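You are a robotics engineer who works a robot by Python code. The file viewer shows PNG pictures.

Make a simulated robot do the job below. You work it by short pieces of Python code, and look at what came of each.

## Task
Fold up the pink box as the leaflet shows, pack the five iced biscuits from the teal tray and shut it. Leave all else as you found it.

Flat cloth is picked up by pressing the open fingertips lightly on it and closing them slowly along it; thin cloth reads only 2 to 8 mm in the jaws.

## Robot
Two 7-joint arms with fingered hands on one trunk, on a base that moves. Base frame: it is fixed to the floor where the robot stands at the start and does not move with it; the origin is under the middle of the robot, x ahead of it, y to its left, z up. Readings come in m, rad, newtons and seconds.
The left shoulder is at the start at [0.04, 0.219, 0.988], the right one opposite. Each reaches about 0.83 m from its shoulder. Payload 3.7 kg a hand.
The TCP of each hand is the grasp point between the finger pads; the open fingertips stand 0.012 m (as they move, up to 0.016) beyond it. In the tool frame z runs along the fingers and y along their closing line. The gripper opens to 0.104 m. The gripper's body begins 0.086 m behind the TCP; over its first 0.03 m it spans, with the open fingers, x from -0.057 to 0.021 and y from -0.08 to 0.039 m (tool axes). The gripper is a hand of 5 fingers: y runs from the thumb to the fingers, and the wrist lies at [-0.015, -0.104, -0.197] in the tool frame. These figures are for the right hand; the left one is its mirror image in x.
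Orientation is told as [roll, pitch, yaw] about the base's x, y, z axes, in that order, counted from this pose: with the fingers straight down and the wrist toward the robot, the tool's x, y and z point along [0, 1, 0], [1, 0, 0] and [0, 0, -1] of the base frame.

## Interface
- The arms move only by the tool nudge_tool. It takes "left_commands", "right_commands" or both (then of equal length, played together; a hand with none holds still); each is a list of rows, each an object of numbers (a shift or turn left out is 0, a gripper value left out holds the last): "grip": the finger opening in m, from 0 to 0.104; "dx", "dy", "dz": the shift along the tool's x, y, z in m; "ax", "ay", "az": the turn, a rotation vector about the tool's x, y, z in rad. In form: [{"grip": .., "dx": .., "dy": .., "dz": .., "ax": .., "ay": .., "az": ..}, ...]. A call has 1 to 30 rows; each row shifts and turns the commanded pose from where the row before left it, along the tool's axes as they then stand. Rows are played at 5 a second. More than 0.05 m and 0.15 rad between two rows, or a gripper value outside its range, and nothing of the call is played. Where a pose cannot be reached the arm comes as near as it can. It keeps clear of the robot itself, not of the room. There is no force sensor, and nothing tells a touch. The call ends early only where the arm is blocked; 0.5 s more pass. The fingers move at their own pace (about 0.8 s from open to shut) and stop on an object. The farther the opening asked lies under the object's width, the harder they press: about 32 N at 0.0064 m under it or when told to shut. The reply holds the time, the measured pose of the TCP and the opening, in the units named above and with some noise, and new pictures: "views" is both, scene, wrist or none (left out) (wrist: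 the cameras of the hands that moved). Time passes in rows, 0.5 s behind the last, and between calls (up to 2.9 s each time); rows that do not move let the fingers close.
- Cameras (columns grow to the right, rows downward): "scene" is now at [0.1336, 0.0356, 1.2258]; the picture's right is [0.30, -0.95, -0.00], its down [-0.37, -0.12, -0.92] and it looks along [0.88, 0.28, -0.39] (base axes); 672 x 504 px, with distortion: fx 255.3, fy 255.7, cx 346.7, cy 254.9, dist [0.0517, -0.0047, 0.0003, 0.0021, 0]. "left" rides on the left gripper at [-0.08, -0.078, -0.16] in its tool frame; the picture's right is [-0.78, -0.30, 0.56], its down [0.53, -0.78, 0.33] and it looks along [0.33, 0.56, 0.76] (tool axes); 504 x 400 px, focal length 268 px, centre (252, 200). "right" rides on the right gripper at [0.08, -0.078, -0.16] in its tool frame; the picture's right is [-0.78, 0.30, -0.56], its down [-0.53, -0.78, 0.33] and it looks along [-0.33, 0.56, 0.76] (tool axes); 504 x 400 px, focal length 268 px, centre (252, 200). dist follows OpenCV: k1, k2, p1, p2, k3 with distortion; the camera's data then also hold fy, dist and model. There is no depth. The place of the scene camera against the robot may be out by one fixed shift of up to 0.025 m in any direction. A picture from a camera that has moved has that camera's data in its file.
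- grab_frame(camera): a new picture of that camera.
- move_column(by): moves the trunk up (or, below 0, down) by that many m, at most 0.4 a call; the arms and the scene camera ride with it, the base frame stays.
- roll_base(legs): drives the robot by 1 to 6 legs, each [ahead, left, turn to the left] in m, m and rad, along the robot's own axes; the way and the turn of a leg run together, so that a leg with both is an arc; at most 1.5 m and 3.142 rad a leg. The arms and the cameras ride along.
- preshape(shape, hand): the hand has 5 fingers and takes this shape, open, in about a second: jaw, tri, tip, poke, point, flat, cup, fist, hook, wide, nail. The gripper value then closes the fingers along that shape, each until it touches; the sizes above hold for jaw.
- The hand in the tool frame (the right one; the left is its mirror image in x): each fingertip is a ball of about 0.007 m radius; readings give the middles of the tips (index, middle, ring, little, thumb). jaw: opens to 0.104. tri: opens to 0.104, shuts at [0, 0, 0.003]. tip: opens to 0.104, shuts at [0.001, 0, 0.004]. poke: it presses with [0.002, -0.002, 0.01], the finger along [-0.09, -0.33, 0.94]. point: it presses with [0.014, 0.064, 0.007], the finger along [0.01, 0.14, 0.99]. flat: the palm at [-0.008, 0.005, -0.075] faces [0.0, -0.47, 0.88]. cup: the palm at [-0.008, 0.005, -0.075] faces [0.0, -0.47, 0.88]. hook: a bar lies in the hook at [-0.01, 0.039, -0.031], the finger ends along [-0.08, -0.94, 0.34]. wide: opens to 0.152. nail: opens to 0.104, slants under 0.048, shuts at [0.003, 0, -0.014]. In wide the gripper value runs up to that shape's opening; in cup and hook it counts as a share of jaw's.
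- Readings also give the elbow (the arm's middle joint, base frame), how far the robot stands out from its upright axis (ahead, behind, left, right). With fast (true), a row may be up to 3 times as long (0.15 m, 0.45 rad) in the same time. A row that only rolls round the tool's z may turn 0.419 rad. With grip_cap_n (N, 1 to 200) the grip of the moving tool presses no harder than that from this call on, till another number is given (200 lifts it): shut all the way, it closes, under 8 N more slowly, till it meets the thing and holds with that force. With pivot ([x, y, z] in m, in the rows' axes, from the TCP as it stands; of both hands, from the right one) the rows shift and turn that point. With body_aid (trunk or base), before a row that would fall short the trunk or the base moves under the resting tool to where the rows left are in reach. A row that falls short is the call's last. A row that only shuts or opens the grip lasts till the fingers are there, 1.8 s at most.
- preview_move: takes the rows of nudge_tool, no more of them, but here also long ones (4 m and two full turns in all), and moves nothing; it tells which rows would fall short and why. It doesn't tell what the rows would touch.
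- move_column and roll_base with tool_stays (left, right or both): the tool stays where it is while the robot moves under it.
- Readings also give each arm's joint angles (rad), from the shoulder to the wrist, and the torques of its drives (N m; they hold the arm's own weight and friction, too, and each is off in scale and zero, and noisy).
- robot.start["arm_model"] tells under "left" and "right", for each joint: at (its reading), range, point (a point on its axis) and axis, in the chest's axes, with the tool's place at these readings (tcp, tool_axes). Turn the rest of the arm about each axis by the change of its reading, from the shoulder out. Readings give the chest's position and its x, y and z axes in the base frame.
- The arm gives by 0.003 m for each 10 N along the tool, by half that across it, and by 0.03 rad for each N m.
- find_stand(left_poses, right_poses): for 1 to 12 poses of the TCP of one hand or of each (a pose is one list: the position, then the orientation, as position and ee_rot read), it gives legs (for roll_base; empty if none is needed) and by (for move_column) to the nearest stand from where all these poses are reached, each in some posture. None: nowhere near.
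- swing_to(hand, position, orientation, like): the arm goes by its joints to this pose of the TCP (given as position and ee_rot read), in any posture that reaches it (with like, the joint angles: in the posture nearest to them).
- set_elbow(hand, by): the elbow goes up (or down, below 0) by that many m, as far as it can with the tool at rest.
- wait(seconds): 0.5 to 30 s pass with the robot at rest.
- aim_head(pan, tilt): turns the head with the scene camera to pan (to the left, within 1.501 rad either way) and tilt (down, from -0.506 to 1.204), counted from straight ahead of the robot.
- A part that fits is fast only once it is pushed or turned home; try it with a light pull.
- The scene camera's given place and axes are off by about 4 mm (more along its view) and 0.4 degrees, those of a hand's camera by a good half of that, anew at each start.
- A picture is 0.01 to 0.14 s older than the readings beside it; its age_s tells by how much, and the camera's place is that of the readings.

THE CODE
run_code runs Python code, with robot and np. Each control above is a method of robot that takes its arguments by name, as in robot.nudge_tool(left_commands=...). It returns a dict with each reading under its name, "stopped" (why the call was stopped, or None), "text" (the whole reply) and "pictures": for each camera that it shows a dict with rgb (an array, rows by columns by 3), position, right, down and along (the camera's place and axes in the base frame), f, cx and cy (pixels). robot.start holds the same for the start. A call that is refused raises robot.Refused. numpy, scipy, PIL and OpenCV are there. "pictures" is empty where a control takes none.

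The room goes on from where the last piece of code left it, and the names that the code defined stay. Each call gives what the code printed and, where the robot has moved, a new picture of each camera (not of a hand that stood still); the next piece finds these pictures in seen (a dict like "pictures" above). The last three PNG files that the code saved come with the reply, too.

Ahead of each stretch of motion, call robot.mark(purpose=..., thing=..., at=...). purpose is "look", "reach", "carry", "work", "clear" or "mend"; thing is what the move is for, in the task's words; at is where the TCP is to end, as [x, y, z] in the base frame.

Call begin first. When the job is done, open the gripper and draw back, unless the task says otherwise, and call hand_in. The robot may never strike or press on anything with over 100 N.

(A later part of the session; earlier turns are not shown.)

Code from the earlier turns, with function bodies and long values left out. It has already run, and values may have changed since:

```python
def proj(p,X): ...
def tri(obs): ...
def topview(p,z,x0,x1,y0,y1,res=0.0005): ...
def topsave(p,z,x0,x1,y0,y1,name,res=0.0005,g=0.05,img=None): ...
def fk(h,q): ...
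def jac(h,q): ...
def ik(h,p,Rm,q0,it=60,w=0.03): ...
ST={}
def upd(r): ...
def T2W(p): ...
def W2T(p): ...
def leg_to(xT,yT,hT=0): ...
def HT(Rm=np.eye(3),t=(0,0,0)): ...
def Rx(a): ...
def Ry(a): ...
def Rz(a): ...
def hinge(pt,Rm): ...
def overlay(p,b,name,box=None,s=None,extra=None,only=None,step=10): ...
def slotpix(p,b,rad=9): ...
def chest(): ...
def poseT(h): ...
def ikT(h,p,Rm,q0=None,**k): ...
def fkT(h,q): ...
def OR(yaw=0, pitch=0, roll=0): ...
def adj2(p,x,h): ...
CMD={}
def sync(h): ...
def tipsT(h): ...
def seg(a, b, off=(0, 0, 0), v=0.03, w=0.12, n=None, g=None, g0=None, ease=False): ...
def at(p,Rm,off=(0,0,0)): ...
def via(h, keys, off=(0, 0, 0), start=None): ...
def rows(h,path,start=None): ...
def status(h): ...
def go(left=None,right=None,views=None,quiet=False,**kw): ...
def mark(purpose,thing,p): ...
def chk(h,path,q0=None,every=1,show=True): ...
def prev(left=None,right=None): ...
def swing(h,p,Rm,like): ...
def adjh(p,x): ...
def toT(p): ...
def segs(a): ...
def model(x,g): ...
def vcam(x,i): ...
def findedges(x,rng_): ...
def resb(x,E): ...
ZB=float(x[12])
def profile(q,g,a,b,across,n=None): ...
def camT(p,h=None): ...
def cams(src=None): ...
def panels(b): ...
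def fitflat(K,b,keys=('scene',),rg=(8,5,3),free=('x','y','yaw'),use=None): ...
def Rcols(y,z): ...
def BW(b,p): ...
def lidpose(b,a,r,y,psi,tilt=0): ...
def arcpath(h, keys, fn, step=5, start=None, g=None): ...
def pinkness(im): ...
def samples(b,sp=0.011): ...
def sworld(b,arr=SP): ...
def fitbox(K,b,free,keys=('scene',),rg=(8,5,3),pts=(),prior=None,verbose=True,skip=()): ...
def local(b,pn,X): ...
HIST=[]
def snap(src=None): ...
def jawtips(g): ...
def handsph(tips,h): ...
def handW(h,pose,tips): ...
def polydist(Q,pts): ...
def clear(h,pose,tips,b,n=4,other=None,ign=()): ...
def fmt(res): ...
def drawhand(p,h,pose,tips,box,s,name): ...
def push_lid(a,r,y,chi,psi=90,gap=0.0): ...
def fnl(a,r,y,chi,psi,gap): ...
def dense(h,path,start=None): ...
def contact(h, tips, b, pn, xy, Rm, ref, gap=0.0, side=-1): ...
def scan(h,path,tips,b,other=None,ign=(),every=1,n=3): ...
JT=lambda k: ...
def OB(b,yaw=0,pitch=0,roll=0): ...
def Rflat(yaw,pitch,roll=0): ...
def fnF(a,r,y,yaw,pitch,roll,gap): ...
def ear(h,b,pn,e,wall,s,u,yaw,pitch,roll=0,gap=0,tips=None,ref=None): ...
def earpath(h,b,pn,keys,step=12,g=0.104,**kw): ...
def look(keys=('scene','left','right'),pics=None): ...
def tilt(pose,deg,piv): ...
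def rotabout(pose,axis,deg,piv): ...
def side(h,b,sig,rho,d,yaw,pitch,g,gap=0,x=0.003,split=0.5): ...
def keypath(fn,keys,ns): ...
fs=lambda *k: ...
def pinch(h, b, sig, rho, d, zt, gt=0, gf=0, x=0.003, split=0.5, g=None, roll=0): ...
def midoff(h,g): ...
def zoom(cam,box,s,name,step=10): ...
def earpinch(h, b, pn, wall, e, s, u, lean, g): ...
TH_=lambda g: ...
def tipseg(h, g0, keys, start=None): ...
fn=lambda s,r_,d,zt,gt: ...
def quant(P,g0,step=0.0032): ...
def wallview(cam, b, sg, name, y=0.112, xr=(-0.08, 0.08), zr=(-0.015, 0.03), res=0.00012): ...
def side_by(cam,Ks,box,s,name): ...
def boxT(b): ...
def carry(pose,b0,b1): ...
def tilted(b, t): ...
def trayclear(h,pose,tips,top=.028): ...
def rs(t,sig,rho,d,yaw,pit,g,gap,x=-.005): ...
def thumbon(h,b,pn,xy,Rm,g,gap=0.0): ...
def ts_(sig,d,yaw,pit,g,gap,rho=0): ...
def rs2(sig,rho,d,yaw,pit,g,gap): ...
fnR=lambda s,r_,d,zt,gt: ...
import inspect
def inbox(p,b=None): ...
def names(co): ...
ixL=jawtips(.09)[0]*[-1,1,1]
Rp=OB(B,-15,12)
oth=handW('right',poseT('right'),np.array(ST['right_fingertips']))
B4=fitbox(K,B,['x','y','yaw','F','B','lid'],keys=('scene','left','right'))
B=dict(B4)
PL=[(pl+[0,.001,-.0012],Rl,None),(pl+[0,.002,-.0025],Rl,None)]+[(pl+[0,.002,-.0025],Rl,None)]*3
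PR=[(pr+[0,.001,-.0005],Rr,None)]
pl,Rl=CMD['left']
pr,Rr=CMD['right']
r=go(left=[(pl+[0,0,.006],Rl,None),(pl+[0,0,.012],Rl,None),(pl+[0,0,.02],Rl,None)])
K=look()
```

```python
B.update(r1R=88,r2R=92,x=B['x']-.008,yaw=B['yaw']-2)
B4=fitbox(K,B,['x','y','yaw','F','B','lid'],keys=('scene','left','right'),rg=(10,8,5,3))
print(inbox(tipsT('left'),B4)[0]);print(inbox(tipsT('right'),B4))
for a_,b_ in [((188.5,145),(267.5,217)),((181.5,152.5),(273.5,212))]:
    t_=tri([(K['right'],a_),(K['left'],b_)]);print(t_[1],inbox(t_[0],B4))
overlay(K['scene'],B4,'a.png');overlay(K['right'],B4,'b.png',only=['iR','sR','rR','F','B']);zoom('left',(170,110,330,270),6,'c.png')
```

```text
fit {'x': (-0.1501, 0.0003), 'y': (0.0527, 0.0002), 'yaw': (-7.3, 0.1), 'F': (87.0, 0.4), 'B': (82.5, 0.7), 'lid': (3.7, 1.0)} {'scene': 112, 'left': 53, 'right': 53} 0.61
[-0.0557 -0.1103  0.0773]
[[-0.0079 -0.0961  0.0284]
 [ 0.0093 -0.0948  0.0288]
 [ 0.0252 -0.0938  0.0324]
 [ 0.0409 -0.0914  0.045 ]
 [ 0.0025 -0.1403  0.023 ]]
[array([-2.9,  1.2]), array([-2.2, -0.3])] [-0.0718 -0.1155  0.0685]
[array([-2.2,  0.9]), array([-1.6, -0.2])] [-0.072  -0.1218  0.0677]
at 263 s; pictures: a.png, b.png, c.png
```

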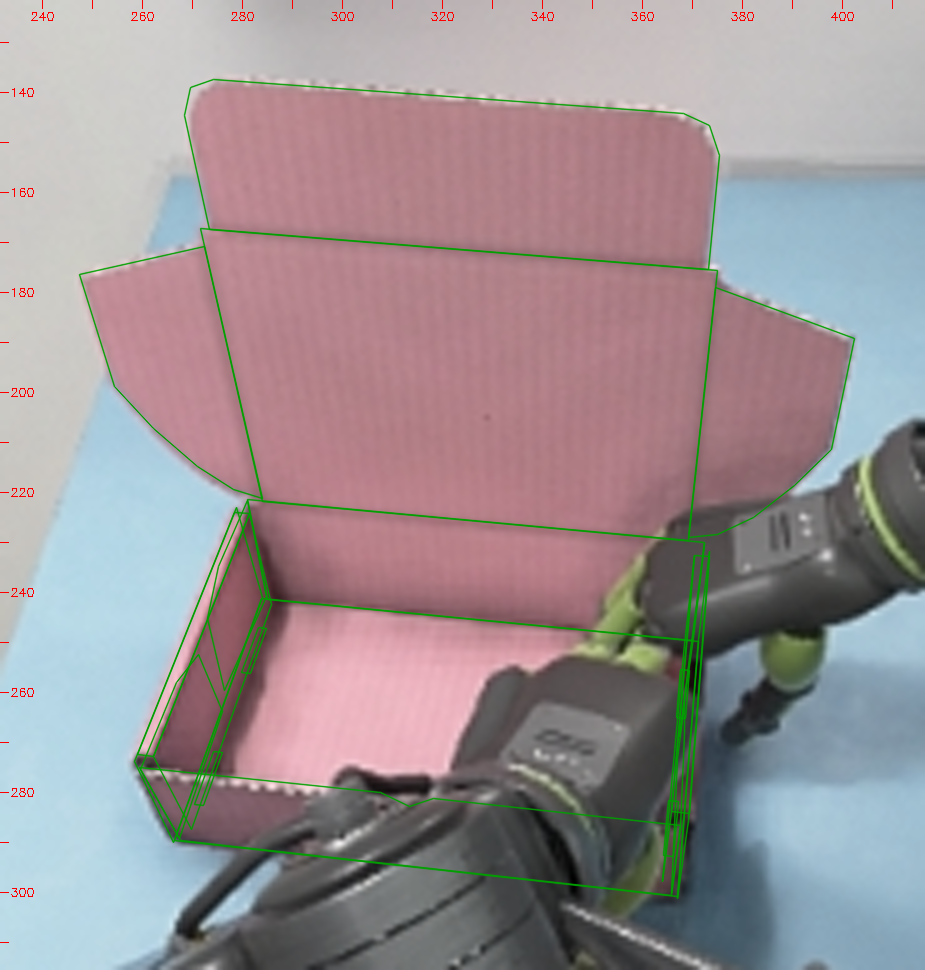

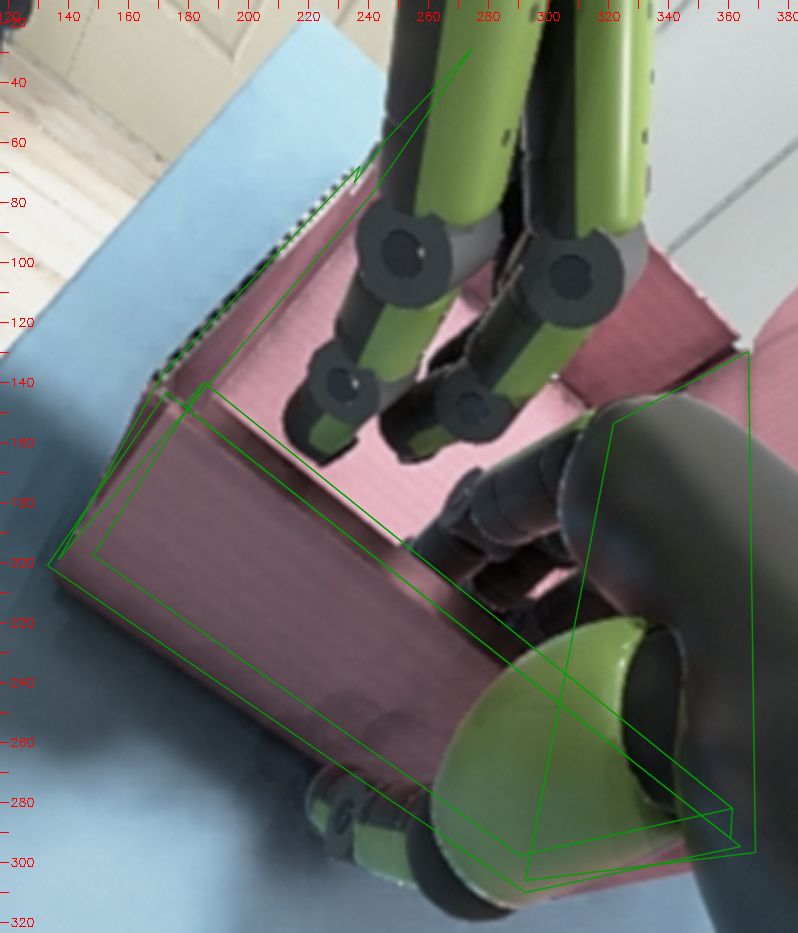

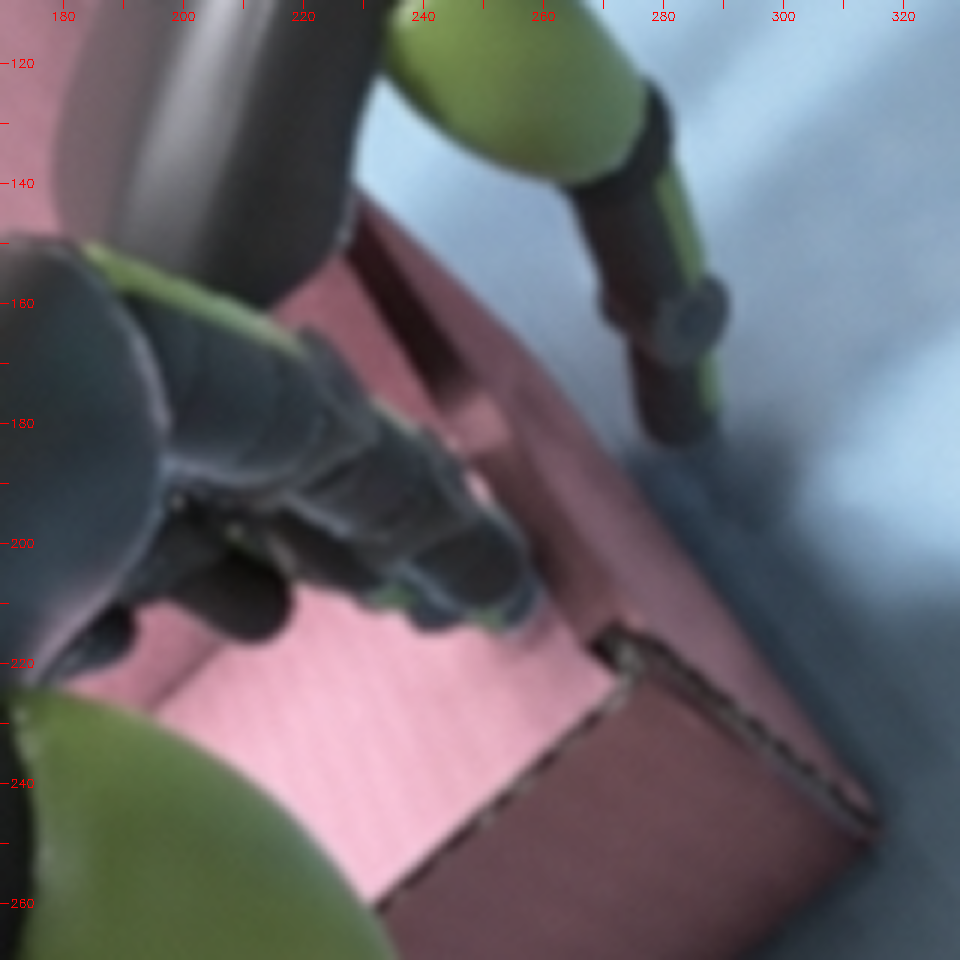

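```python
B=dict(B4);B.update(r1R=90,r2R=90)
pl,Rl=CMD['left']
stand=(np.array([-0.235,0.235,0.975]),OR(-55,15))
PL=via('left',[(pl+[0,.004,.025],Rl,dict(g=.06)),(pl+[0,.08,.06],OR(-30,13),{}),(stand[0],stand[1],dict(v=.04))])
oth=handW('right',poseT('right'),np.array(ST['right_fingertips']))
scan('left',PL,jawtips(.075),B,other=oth,n=3)
chk('left',PL,every=2)
print(ST['left_elbow'] if 'left_elbow' in ST else [k for k in ST])
```

```text
0 tip0/other-palm 23  tip0/rR 30  tip0/iR 30
1 tip0/other-palm 34  tip0/rR 48  tip0/F 48
2 tip0/other-palm 53  tip0/F 58  tip1/F 59
3 tip0/F 68  tip1/F 69  tip2/F 75
4 tip0/F 71  tip1/F 72  tip4/F 76
5 tip0/F 74  tip1/F 75  tip4/F 78
6 tip0/F 77  tip1/F 78  tip4/F 79
7 tip1/rL 79  tip1/iL 80  tip1/sL 80
8 tip0/rL 85  tip0/sL 85  tip0/F 86
0 [-0.254 -0.027  0.923] [ 0.61  0.31 -1.05  2.29  0.08 -1.69  0.86] err 0.000 0.00 mg 0.22 [-0.42  0.28  0.94]
2 [-0.254  0.023  0.947] [ 0.66  0.56 -0.96  2.42  0.34 -1.55  0.82] err 0.000 0.00 mg 0.09 [-0.42  0.36  0.98]
4 [-0.25   0.086  0.962] [ 0.66  0.9  -0.82  2.45  0.67 -1.22  0.66] err 0.000 0.00 mg 0.06 [-0.46  0.44  1.03]
6 [-0.243  0.16   0.968] [ 0.62  1.27 -0.74  2.33  1.16 -0.79  0.22] err 0.000 0.00 mg 0.18 [-0.53  0.5   1.11]
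8 [-0.235  0.235  0.975] [ 0.58  1.47 -0.7   2.1   1.89 -0.69 -0.59] err 0.000 0.00 mg 0.41 [-0.56  0.52  1.16]
[0.2812, 0.2953, 0.9306]
at 263 s; pictures: none, as the robot has not moved
```

```python
stand=(np.array([-0.205,0.225,0.95]),OR(-62,6))
PL=via('left',[(pl+[0.003,.004,.022],Rl,dict(g=.06)),(pl+[.025,.08,.042],OR(-34,9),{}),(stand[0],stand[1],dict(v=.04))])
scan('left',PL,jawtips(.075),B,other=oth,n=3,every=2)
chk('left',PL,every=2)
mark('clear','pink box: right wall latched',stand[0])
r=go(left=PL,grip_cap_n=14)
K=look()
B4=fitbox(K,B,['x','y','yaw','F','B','lid'],keys=('scene','left','right'))
overlay(K['scene'],B4,'a.png');overlay(K['left'],B4,'b.png',only=['iR','sR','rR','F','B','slotR1','slotR-1']);wallview('left',B4,-1,'c.png')
```

```text
0 f1/other-palm 20  tip0/rR 27  tip0/iR 27
2 tip0/other-f0 38  tip4/F 45  tip0/F 52
4 tip4/F 46  thumb/F 57  tip0/F 58
6 tip4/F 47  tip4/sL 48  tip4/eFL 49
8 tip0/rL 51  tip0/sL 52  tip1/rL 52
0 [-0.251 -0.027  0.92 ] [ 0.6   0.32 -1.05  2.28  0.08 -1.67  0.86] err 0.000 0.00 mg 0.23 [-0.42  0.28  0.94]
2 [-0.237  0.023  0.934] [ 0.69  0.57 -0.95  2.32  0.43 -1.47  0.74] err 0.000 0.00 mg 0.19 [-0.42  0.36  0.98]
4 [-0.224  0.084  0.942] [ 0.73  0.84 -0.85  2.28  0.81 -1.2   0.49] err 0.000 0.00 mg 0.23 [-0.44  0.43  1.03]
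6 [-0.215  0.154  0.946] [ 0.75  1.09 -0.81  2.15  1.27 -0.99  0.01] err 0.000 0.00 mg 0.36 [-0.48  0.48  1.08]
8 [-0.205  0.225  0.95 ] [ 0.75  1.2  -0.76  1.93  1.7  -1.03 -0.56] err 0.000 0.00 mg 0.58 [-0.5   0.49  1.1 ]
t 265.5 chest z 1.1886
left p [-0.206   0.2293  0.9493] err [-0.9918  4.3497 -0.7   ] rot [-0.2 -0.3  0.2] grip 0.0612 
  q [0.592, 1.143, -0.546, 1.953, 1.635, -1.112, -0.545] tq [8.95, 8.94, 6.15, 1.01, 0.34, 0.55, 0.37] 
  tips [[-0.0068, 0.0376, 0.0037], [0.0113, 0.0371, 0.004], [0.0269, 0.0375, 0.0], [0.0423, 0.0404, -0.0124], [0.0001, -0.0381, 0.0033]]
fit {'x': (-0.1514, 0.0002), 'y': (0.0526, 0.0002), 'yaw': (-7.3, 0.1), 'F': (86.7, 0.3), 'B': (83.4, 0.6), 'lid': (2.0, 0.9)} {'scene': 151, 'left': 110, 'right': 92} 0.54
at 266 s; pictures: scene, left, a.png, b.png, c.png
```

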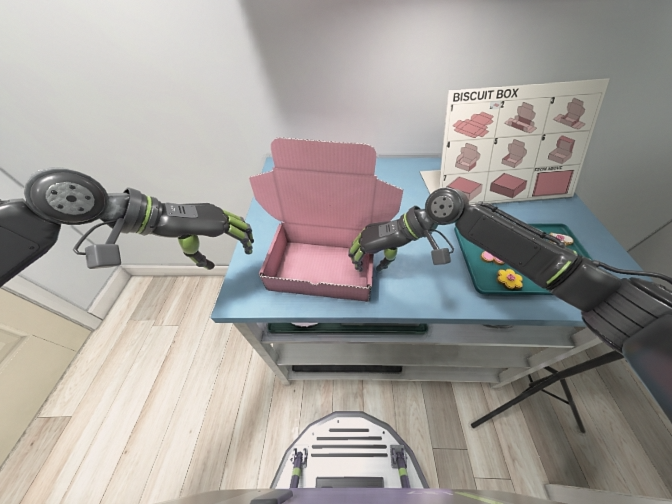

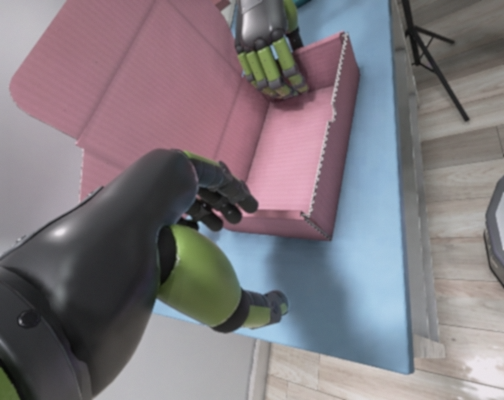

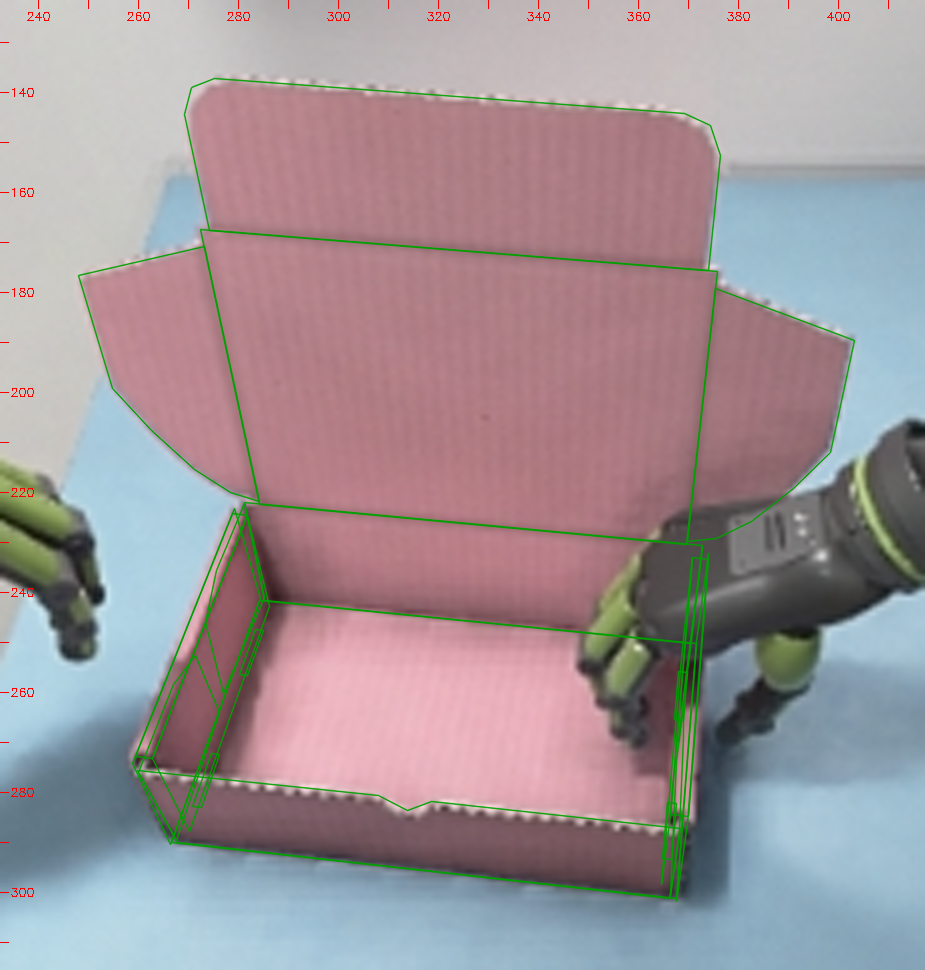

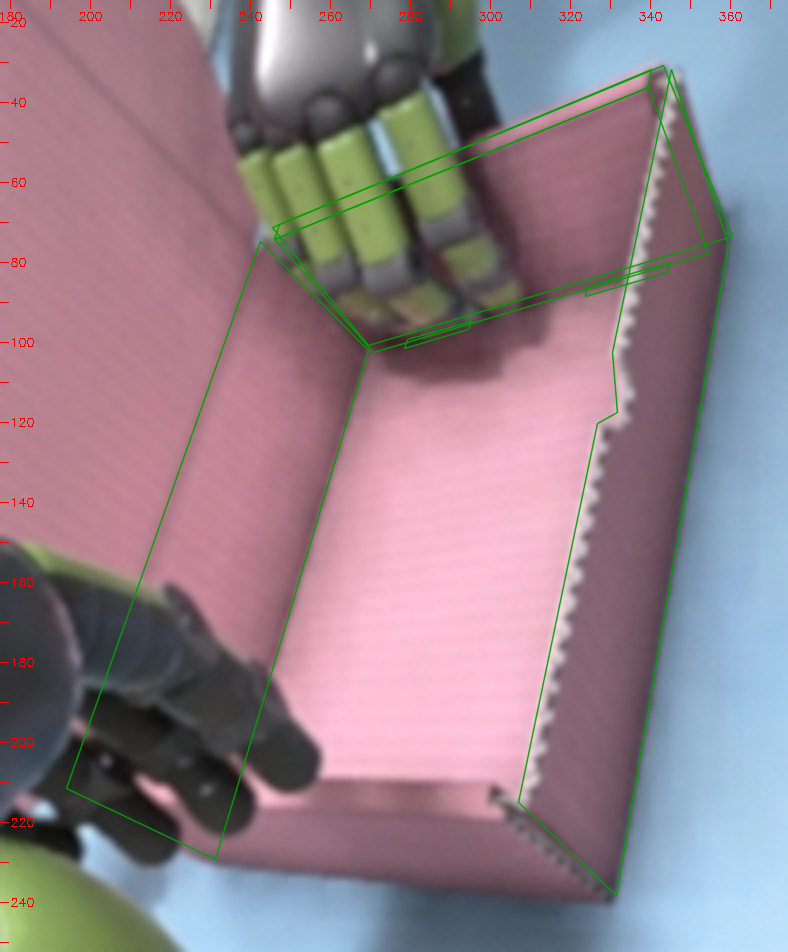

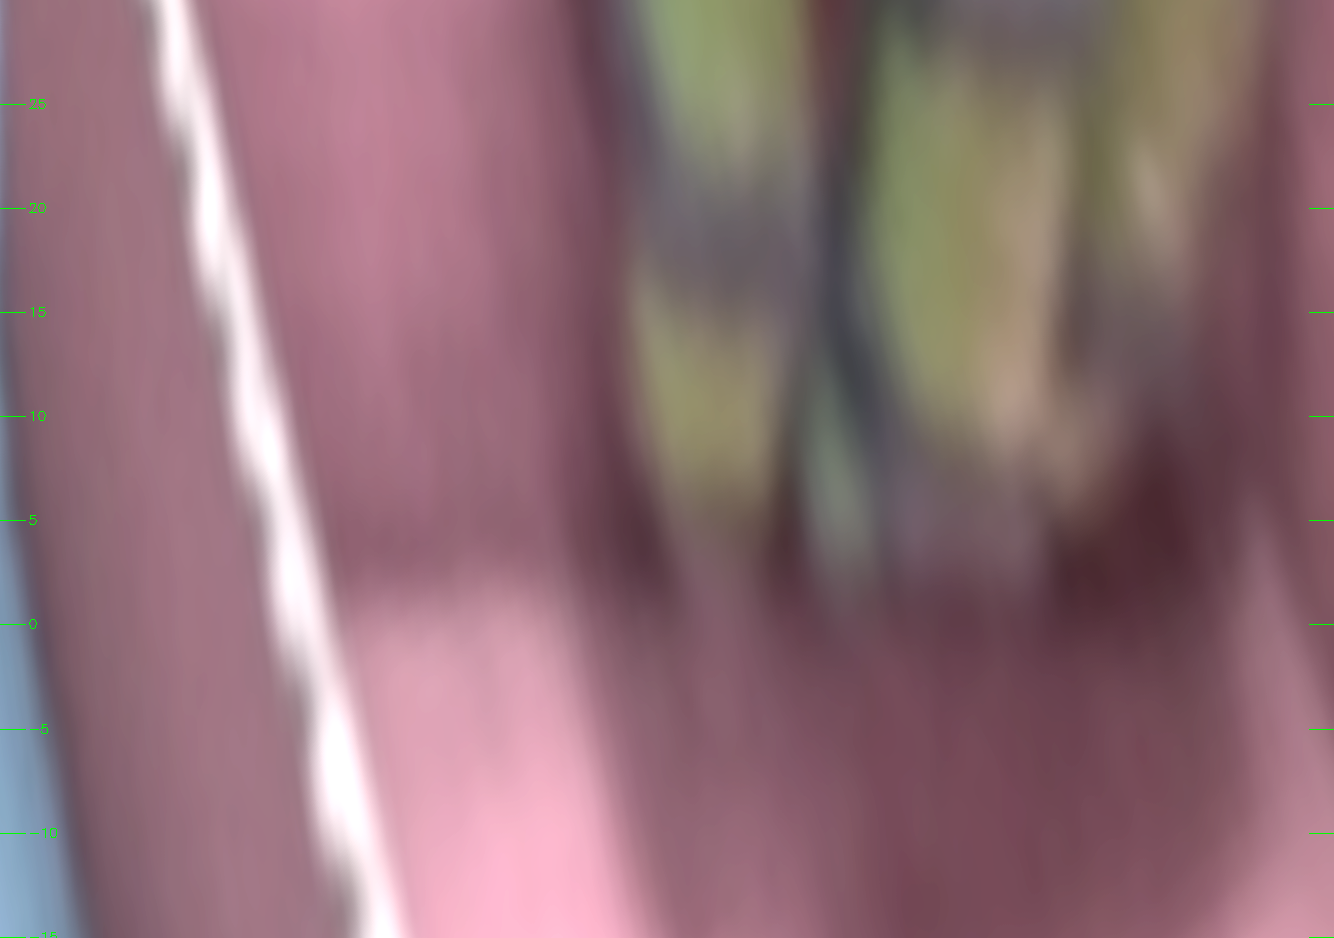

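```python
B=dict(B4)
print(type(HIST),len(HIST));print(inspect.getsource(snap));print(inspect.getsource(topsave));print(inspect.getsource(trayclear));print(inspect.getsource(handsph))
cen=np.array([-0.11,-0.48,ZB+0.02])
for i,h_ in enumerate(HIST):
    try:
        for k,q in (h_.items() if isinstance(h_,dict) else []):
            if isinstance(q,dict) and 'rgb' in q:
                d=(cen-q['position'])@q['along']
                if d>0.05:
                    uv=proj(q,cen)[0]
                    if 40<uv[0]<q['rgb'].shape[1]-40 and 30<uv[1]<q['rgb'].shape[0]-30: print(i,k,uv.round(),round(np.linalg.norm(cen-q['position']),2),q['position'].round(2),end=' | ')
    except Exception as e: print(i,e);break
```

```text
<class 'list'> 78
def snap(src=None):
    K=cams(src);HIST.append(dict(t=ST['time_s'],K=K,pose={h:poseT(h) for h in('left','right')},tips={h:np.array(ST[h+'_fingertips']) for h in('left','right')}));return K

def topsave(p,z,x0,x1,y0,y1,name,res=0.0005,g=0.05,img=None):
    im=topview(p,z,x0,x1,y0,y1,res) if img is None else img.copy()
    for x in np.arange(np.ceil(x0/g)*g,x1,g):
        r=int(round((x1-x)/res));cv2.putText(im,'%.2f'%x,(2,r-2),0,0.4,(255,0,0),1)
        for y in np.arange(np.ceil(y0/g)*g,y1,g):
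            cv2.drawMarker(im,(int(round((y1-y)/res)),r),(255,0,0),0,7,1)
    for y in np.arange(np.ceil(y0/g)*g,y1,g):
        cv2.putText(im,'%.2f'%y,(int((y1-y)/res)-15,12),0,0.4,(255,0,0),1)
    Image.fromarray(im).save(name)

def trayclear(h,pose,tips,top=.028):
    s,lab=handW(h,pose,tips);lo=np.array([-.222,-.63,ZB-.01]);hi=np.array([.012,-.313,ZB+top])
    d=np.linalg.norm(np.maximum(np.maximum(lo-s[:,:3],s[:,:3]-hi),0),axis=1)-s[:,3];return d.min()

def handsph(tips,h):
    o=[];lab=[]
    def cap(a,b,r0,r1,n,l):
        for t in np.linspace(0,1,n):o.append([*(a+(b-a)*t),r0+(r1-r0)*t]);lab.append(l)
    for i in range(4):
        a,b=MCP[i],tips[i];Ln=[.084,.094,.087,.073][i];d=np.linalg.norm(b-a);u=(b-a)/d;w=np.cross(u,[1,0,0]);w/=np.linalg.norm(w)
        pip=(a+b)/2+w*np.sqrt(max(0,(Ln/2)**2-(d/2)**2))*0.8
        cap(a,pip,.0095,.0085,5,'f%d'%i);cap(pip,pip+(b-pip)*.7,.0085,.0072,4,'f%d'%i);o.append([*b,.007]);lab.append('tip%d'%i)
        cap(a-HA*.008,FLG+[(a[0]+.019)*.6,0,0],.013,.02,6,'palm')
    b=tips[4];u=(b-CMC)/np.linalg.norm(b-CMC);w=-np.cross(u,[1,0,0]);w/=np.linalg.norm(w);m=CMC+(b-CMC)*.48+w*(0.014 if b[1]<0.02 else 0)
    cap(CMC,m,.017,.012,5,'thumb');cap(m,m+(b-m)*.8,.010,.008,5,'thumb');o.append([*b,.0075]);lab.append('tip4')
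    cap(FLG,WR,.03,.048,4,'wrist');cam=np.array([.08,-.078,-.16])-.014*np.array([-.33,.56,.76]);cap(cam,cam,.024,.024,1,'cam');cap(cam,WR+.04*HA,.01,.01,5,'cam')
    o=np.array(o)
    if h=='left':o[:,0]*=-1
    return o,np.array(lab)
at 266 s; pictures: none, as the robot has not moved
```

```python
for i,h_ in enumerate(HIST):
    for k,q in h_['K'].items():
        d=(cen-q['position'])@q['along']
        if d>0.05:
            uv=proj(q,cen)[0]
            if 40<uv[0]<q['rgb'].shape[1]-40 and 30<uv[1]<q['rgb'].shape[0]-30:
                im=topview(q,ZB+.015,-.222,.012,-.63,-.313,.004).astype(int)
                teal=((im[...,1]-im[...,0]>35)&(im[...,2]<170)).mean()
                if teal>.45:print(i,k,h_['t'],uv.round(),round(np.linalg.norm(cen-q['position']),2),q['position'].round(2),round(teal,2))
```

```text
0 scene 45.5 [628. 234.] 0.89 [-0.53  0.17  1.3 ] 0.51
1 scene 53.3 [628. 233.] 0.89 [-0.53  0.16  1.29] 0.52
2 scene 63.3 [629. 234.] 0.89 [-0.53  0.17  1.29] 0.5
3 scene 63.3 [629. 234.] 0.89 [-0.53  0.17  1.29] 0.5
4 scene 67.5 [628. 234.] 0.89 [-0.53  0.17  1.3 ] 0.5
5 scene 73.9 [628. 234.] 0.89 [-0.53  0.16  1.3 ] 0.5
6 scene 76.4 [606. 250.] 0.92 [-0.53  0.16  1.36] 0.58
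7 scene 85.0 [606. 251.] 0.92 [-0.53  0.17  1.36] 0.51
8 scene 89.0 [606. 251.] 0.93 [-0.53  0.17  1.36] 0.58
11 scene 101.8 [605. 251.] 0.93 [-0.53  0.16  1.36] 0.58
14 scene 115.5 [607. 250.] 0.92 [-0.53  0.16  1.35] 0.47
15 scene 119.0 [606. 250.] 0.92 [-0.53  0.16  1.36] 0.48
63 scene 235.2 [534. 250.] 0.81 [-0.52 -0.01  1.35] 0.46
at 266 s; pictures: none, as the robot has not moved
```

```python
topsave(HIST[63]['K']['scene'],ZB+.02,-.26,.05,-.68,-.28,'a.png',res=0.0004)
topsave(HIST[8]['K']['scene'],ZB+.02,-.26,.05,-.68,-.28,'b.png',res=0.0004)
zoom('scene',(435,75,615,205),7,'c.png')
```

```text
at 266 s; pictures: a.png, b.png, c.png
```

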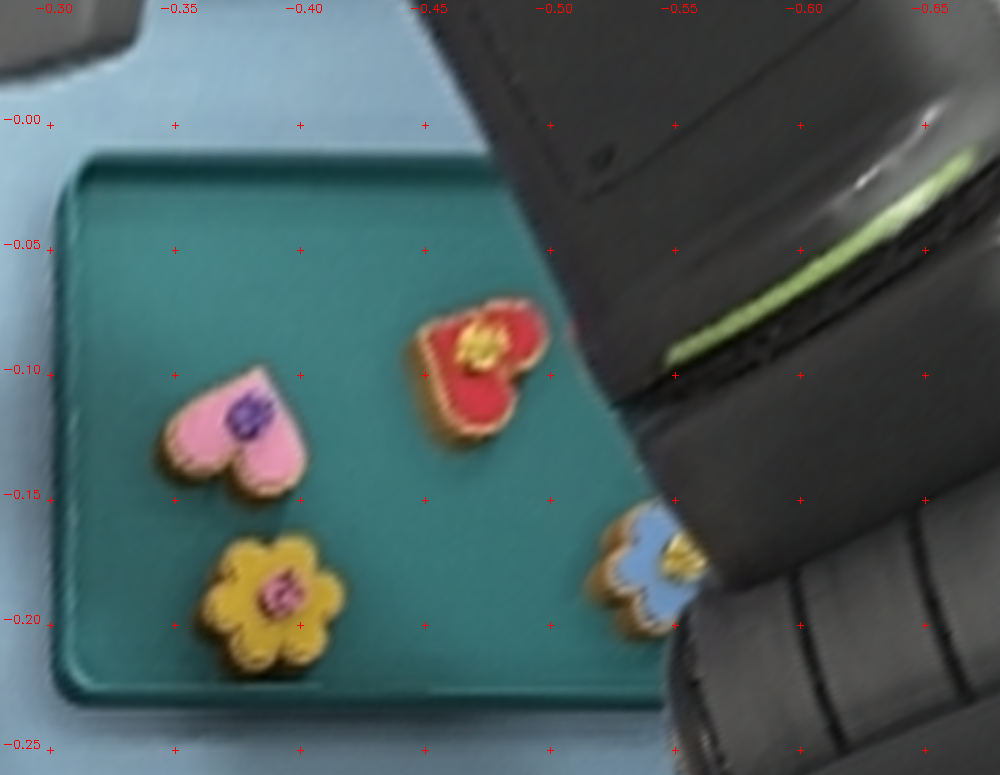

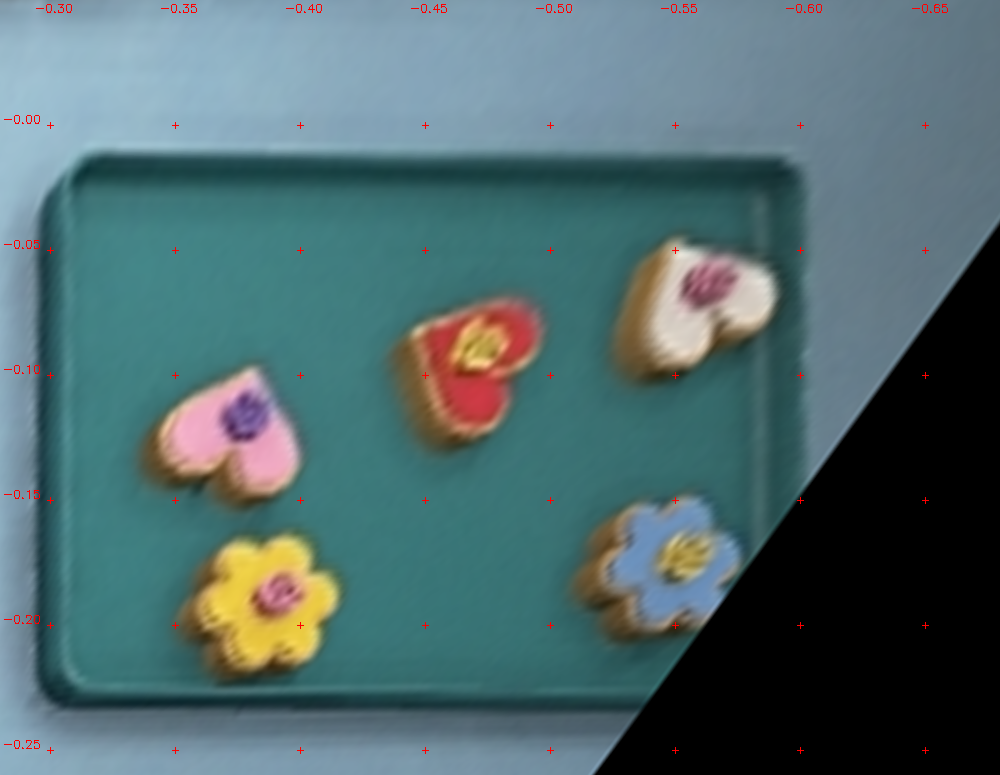

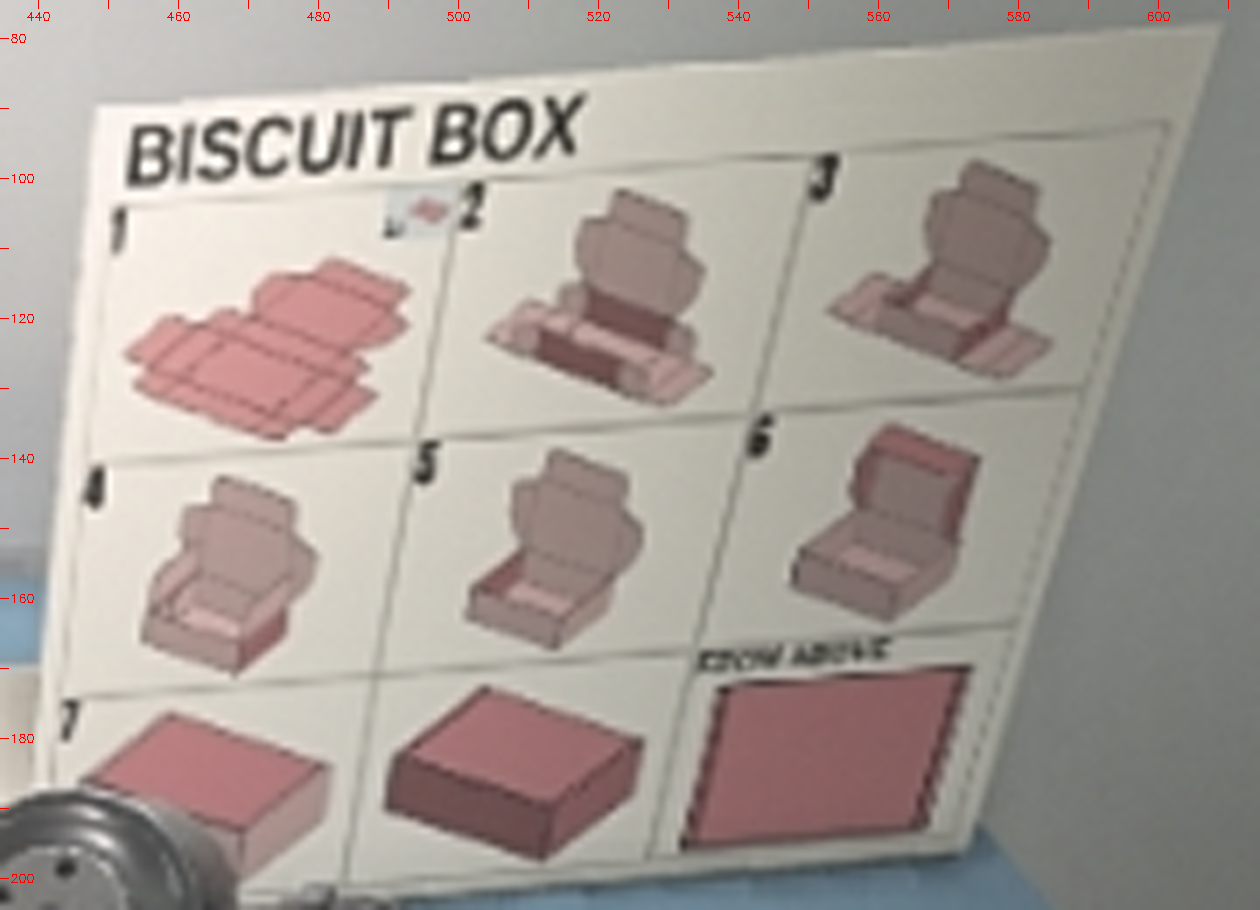

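```python
BIS={'yellow':(-0.186,-0.394,60),'pink':(-0.123,-0.379,-18),'red':(-0.093,-0.472,64),'white':(-0.066,-0.563,30),'blue':(-0.172,-0.556,13)}
q_=np.array(ST['right_joint angles'])
for k,(x_,y_,a_) in BIS.items():
    pth=dense('right',[(np.array([-.19,-.15,.93]),OR(80,5),None),(np.array([x_,y_,.91]),OR(a_,0),None),(np.array([x_,y_,ZB+.015]),OR(a_,0),None)])
    q=q_.copy();mm=9;ee=0
    for p_ in pth:
        q,ep,er,mg,el=ikT('right',p_[0],p_[1],q,it=20);mm=min(mm,mg);ee=max(ee,ep)
    print(k,q.round(2),'min margin %.2f err %.4f'%(mm,ee),el.round(2))
```

```text
yellow [ 0.63  1.19 -0.82  1.47  1.85 -1.02 -1.08] min margin 0.71 err 0.0000 [-0.51 -0.52  1.09]
pink [ 0.75  1.08 -1.    1.75  0.63 -1.09  1.07] min margin 0.57 err 0.0000 [-0.48 -0.51  1.08]
red [ 1.08  0.78 -0.87  0.47  1.77 -1.41 -1.62] min margin 0.44 err 0.0000 [-0.38 -0.45  1.09]
white [ 1.12  0.78 -0.71  0.26  1.62 -1.16 -1.32] min margin 0.23 err 0.0079 [-0.38 -0.45  1.1 ]
blue [ 0.55  1.35 -0.84  1.29  1.8  -0.67 -0.55] min margin 0.68 err 0.0000 [-0.54 -0.54  1.13]
at 266 s; pictures: none, as the robot has not moved
```

```python
pr,Rr=CMD['right']
hov=(np.array([-0.186,-0.394,ZB+.075]),OR(60,0))
PR=via('right',[(pr+[0,0,.03],Rr,{}),(pr+[0,-.008,.062],Rr,dict(v=.035)),(np.array([-.178,-.15,.925]),OR(80,5),dict(v=.04,g=.06)),(hov[0],hov[1],dict(v=.042,g=.09))])
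scan('right',PR,lambda k:jawtips(.03 if k[2] is None else k[2]),B,n=3)
print([round(trayclear('right',k,jawtips(.09)),3) for k in PR])
mark('reach','iced biscuit: yellow flower',hov[0])
r=go(right=PR,grip_cap_n=10)
r=upd(robot.preshape(shape='tri',hand='right'));status('right')
K=look()
topsave(K['right'],ZB+.014,-.26,-.05,-.52,-.28,'a.png',res=0.00025,g=.02);wallview('left',B,-1,'b.png');zoom('scene',(250,205,400,310),8,'c.png')
```

```text
0 tip0/iR 8  tip1/iR 10  f0/iR 11
1 tip0/iR 8  tip1/iR 10  tip4/sR 11
2 tip0/rR 16  tip1/rR 16  tip0/iR 16
3 tip1/rR 21  tip1/sR 22  tip0/rR 22
4 f3/dR 38  tip3/dR 38  palm/dR 45
5 tip3/dR 43  f3/dR 44  f2/dR 52
6 tip3/dR 75  f2/dR 76  f3/dR 76
7 tip4/table 78  f1/dR 108  f2/dR 111
8 tip4/table 74  f1/dR 143  f2/dR 150
9 tip4/table 71  f1/dR 181  f2/dR 191
10 tip1/table 65  f1/dR 222  f0/dR 230
[np.float64(0.182), np.float64(0.189), np.float64(0.189), np.float64(0.154), np.float64(0.123), np.float64(0.088), np.float64(0.06), np.float64(0.049), np.float64(0.045), np.float64(0.041), np.float64(0.036)]
t 268.4 chest z 1.1892
right p [-0.1866 -0.3934  0.8984] err [-0.5842  0.5911  0.7834] rot [-0.2  0.2  0.1] grip 0.0913 
  q [0.759, 1.267, -0.848, 1.559, 1.874, -1.098, -0.981] tq [10.85, 7.34, 8.68, 1.8, 0.51, 0.49, -0.27] 
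  tips [[0.0064, 0.0518, 0.0042], [-0.0113, 0.0521, 0.0036], [-0.0278, 0.0529, 0.0002], [-0.0424, 0.0505, -0.0153], [0.0002, -0.0531, 0.0029]]
right p [-0.1867 -0.3932  0.8985] err [-0.7303  0.8332  0.8834] rot [-0.2  0.1  0.1] grip 0.095 
  q [0.761, 1.267, -0.848, 1.56, 1.873, -1.098, -0.979] tq [10.55, 7.71, 8.95, 1.66, 0.53, 0.48, -0.32] 
  tips [[0.008, 0.0594, 0.0029], [-0.009, 0.0587, 0.0035], [-0.025, -0.0064, -0.0496], [-0.0359, -0.0101, -0.0551], [0.0009, -0.0592, 0.0012]]
at 270 s; pictures: scene, right, a.png, b.png, c.png
```

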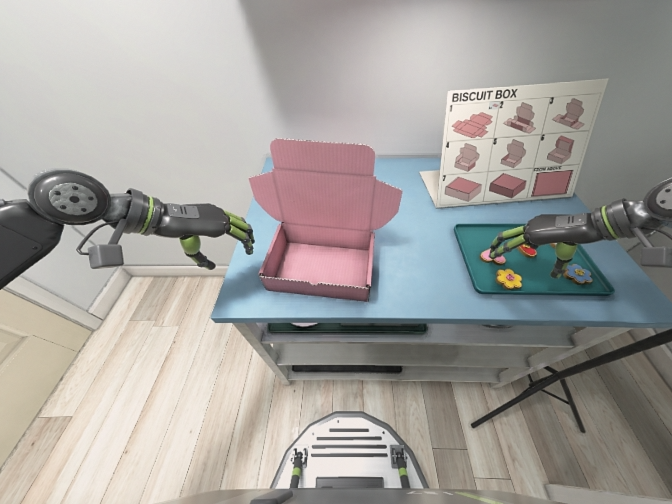

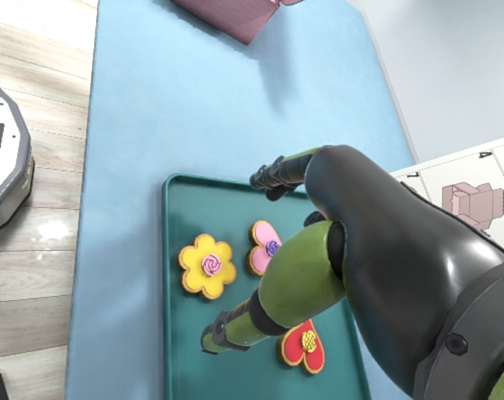

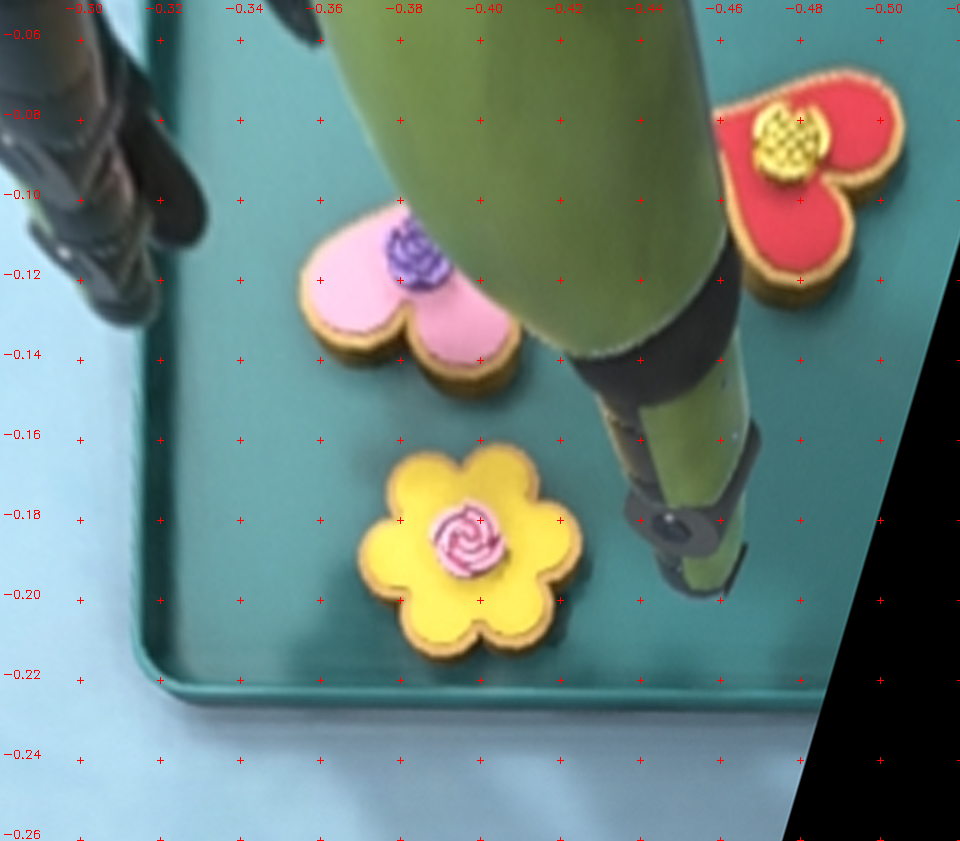

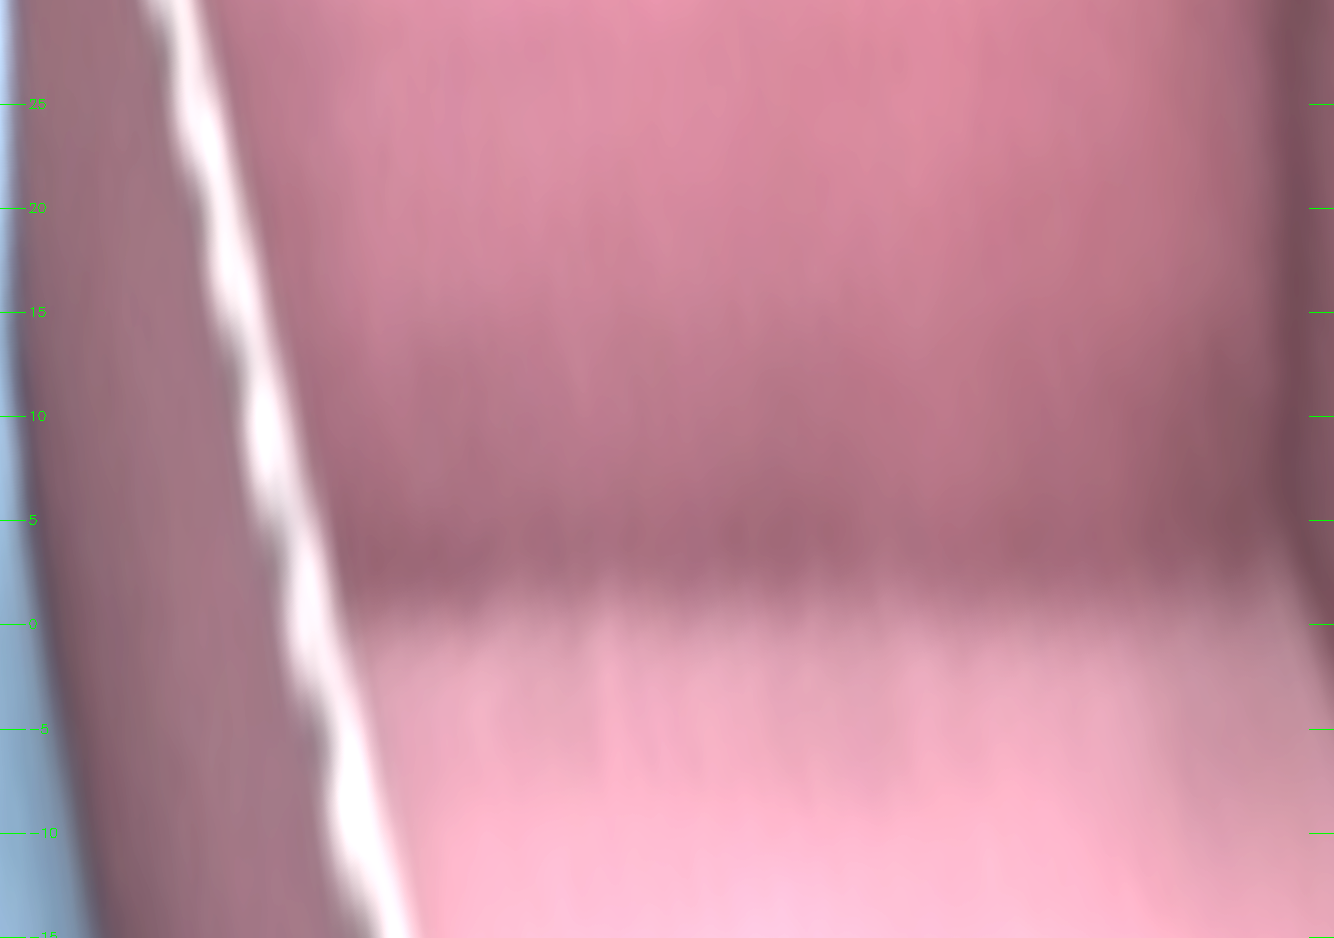

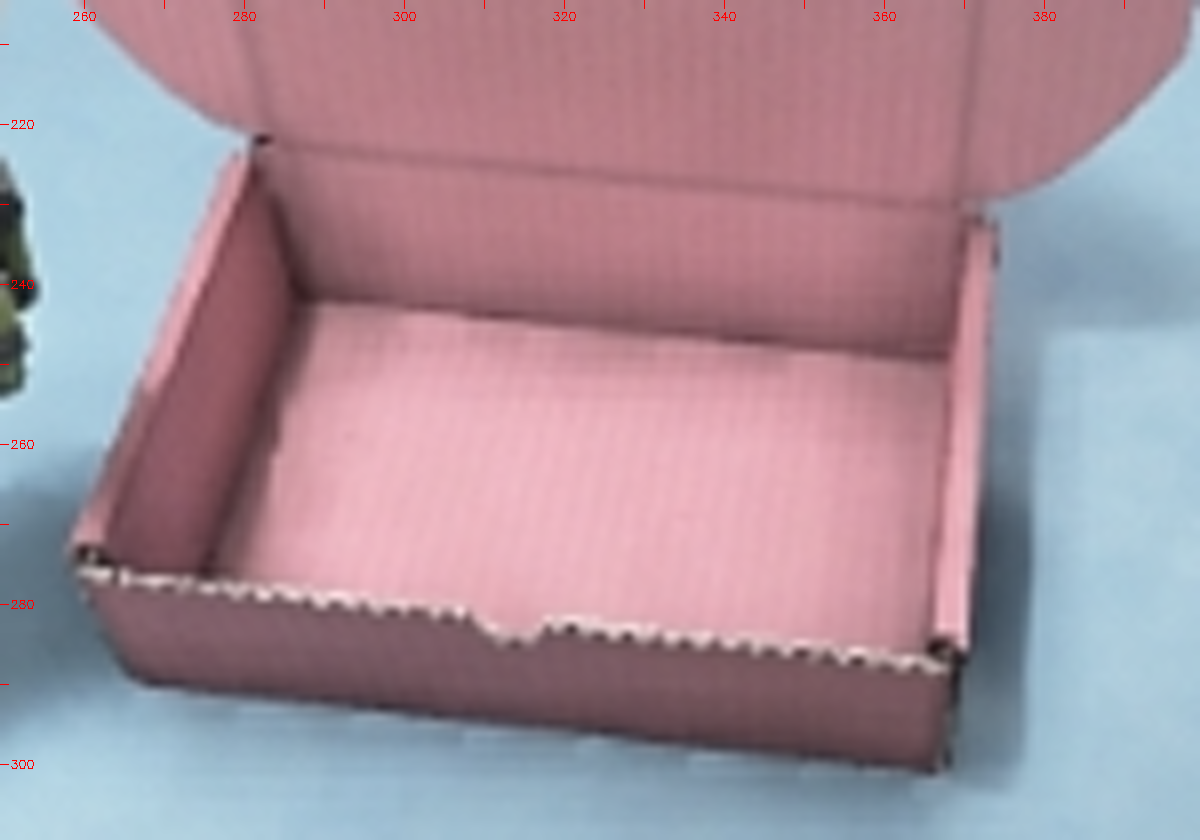

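```python
B=fitbox(K,B,['x','y','yaw','F','B','lid'],keys=('scene','left'))
def tritips(g):
    y=g/2+.0072
    return np.array([[.008,y,.0038],[-.009,y,.004],[-.025,-.0064,-.0496],[-.036,-.0101,-.0551],[.001,-y,.003]])
def bclear(pose,tips,placed):
    s,lab=handW('right',pose,tips);d=9
    for c_ in placed:
        w=BW(B,(c_[0],c_[1],0));dr=np.maximum(np.linalg.norm(s[:,:2]-w[:2],axis=1)-.029,0);dz=np.maximum(s[:,2]-(ZB+.016),0)
        d=min(d,(np.hypot(dr,dz)-s[:,3]).min())
    return d
def placeclear(xy,yaw,g,placed,pitch=0):
    m=9;w=None
    for z in(.012,.03,.05,.075):
        pose=(BW(B,(xy[0],xy[1],z)),OB(B,yaw,pitch))
        c_=clear('right',pose,tritips(g),B,1,ign=[('.*','base|table')])[0]
        if c_[0]<m:m=c_[0];w=c_
    return m,w,bclear((BW(B,(xy[0],xy[1],.012)),OB(B,yaw,pitch)),tritips(g),placed)
SL={'FL':(-.03,.066),'FM':(-.03,0),'FR':(-.03,-.066),'BL':(.034,.036),'BR':(.034,-.036)}
for k,xy in SL.items():
    oth_=[v for k2,v in SL.items() if k2!=k]
    print(k,' '.join('%d:%d/%d'%(a_,*(lambda o:(o[0]*1000,o[2]*1000))(placeclear(xy,a_,.058,oth_))) for a_ in range(0,121,15)))
```

```text
fit {'x': (-0.1508, 0.0002), 'y': (0.0524, 0.0002), 'yaw': (-7.1, 0.1), 'F': (83.8, 0.8), 'B': (85.2, 0.6), 'lid': (-0.3, 0.9)} {'scene': 182, 'left': 125} 0.52
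FL 0:-7/-2 15:-6/2 30:-2/12 45:0/12 60:-5/3 75:-8/-3 90:-8/-6 105:-8/-4 120:-9/0
FM 0:-6/0 15:-6/0 30:-2/-1 45:4/-2 60:13/-3 75:25/-6 90:32/-6 105:23/-7 120:11/-4
FR 0:-7/0 15:-6/-2 30:-2/-3 45:1/-3 60:-7/-3 75:-12/-6 90:-11/-5 105:-10/-7 120:-10/-4
BL 0:-9/2 15:-8/2 30:-8/0 45:-7/1 60:-8/7 75:-9/1 90:-8/-1 105:-28/0 120:-48/2
BR 0:-9/4 15:-8/-1 30:-8/-2 45:-7/0 60:-8/1 75:-9/-1 90:-8/-2 105:-27/-3 120:-43/0
at 270 s; pictures: none, as the robot has not moved
```

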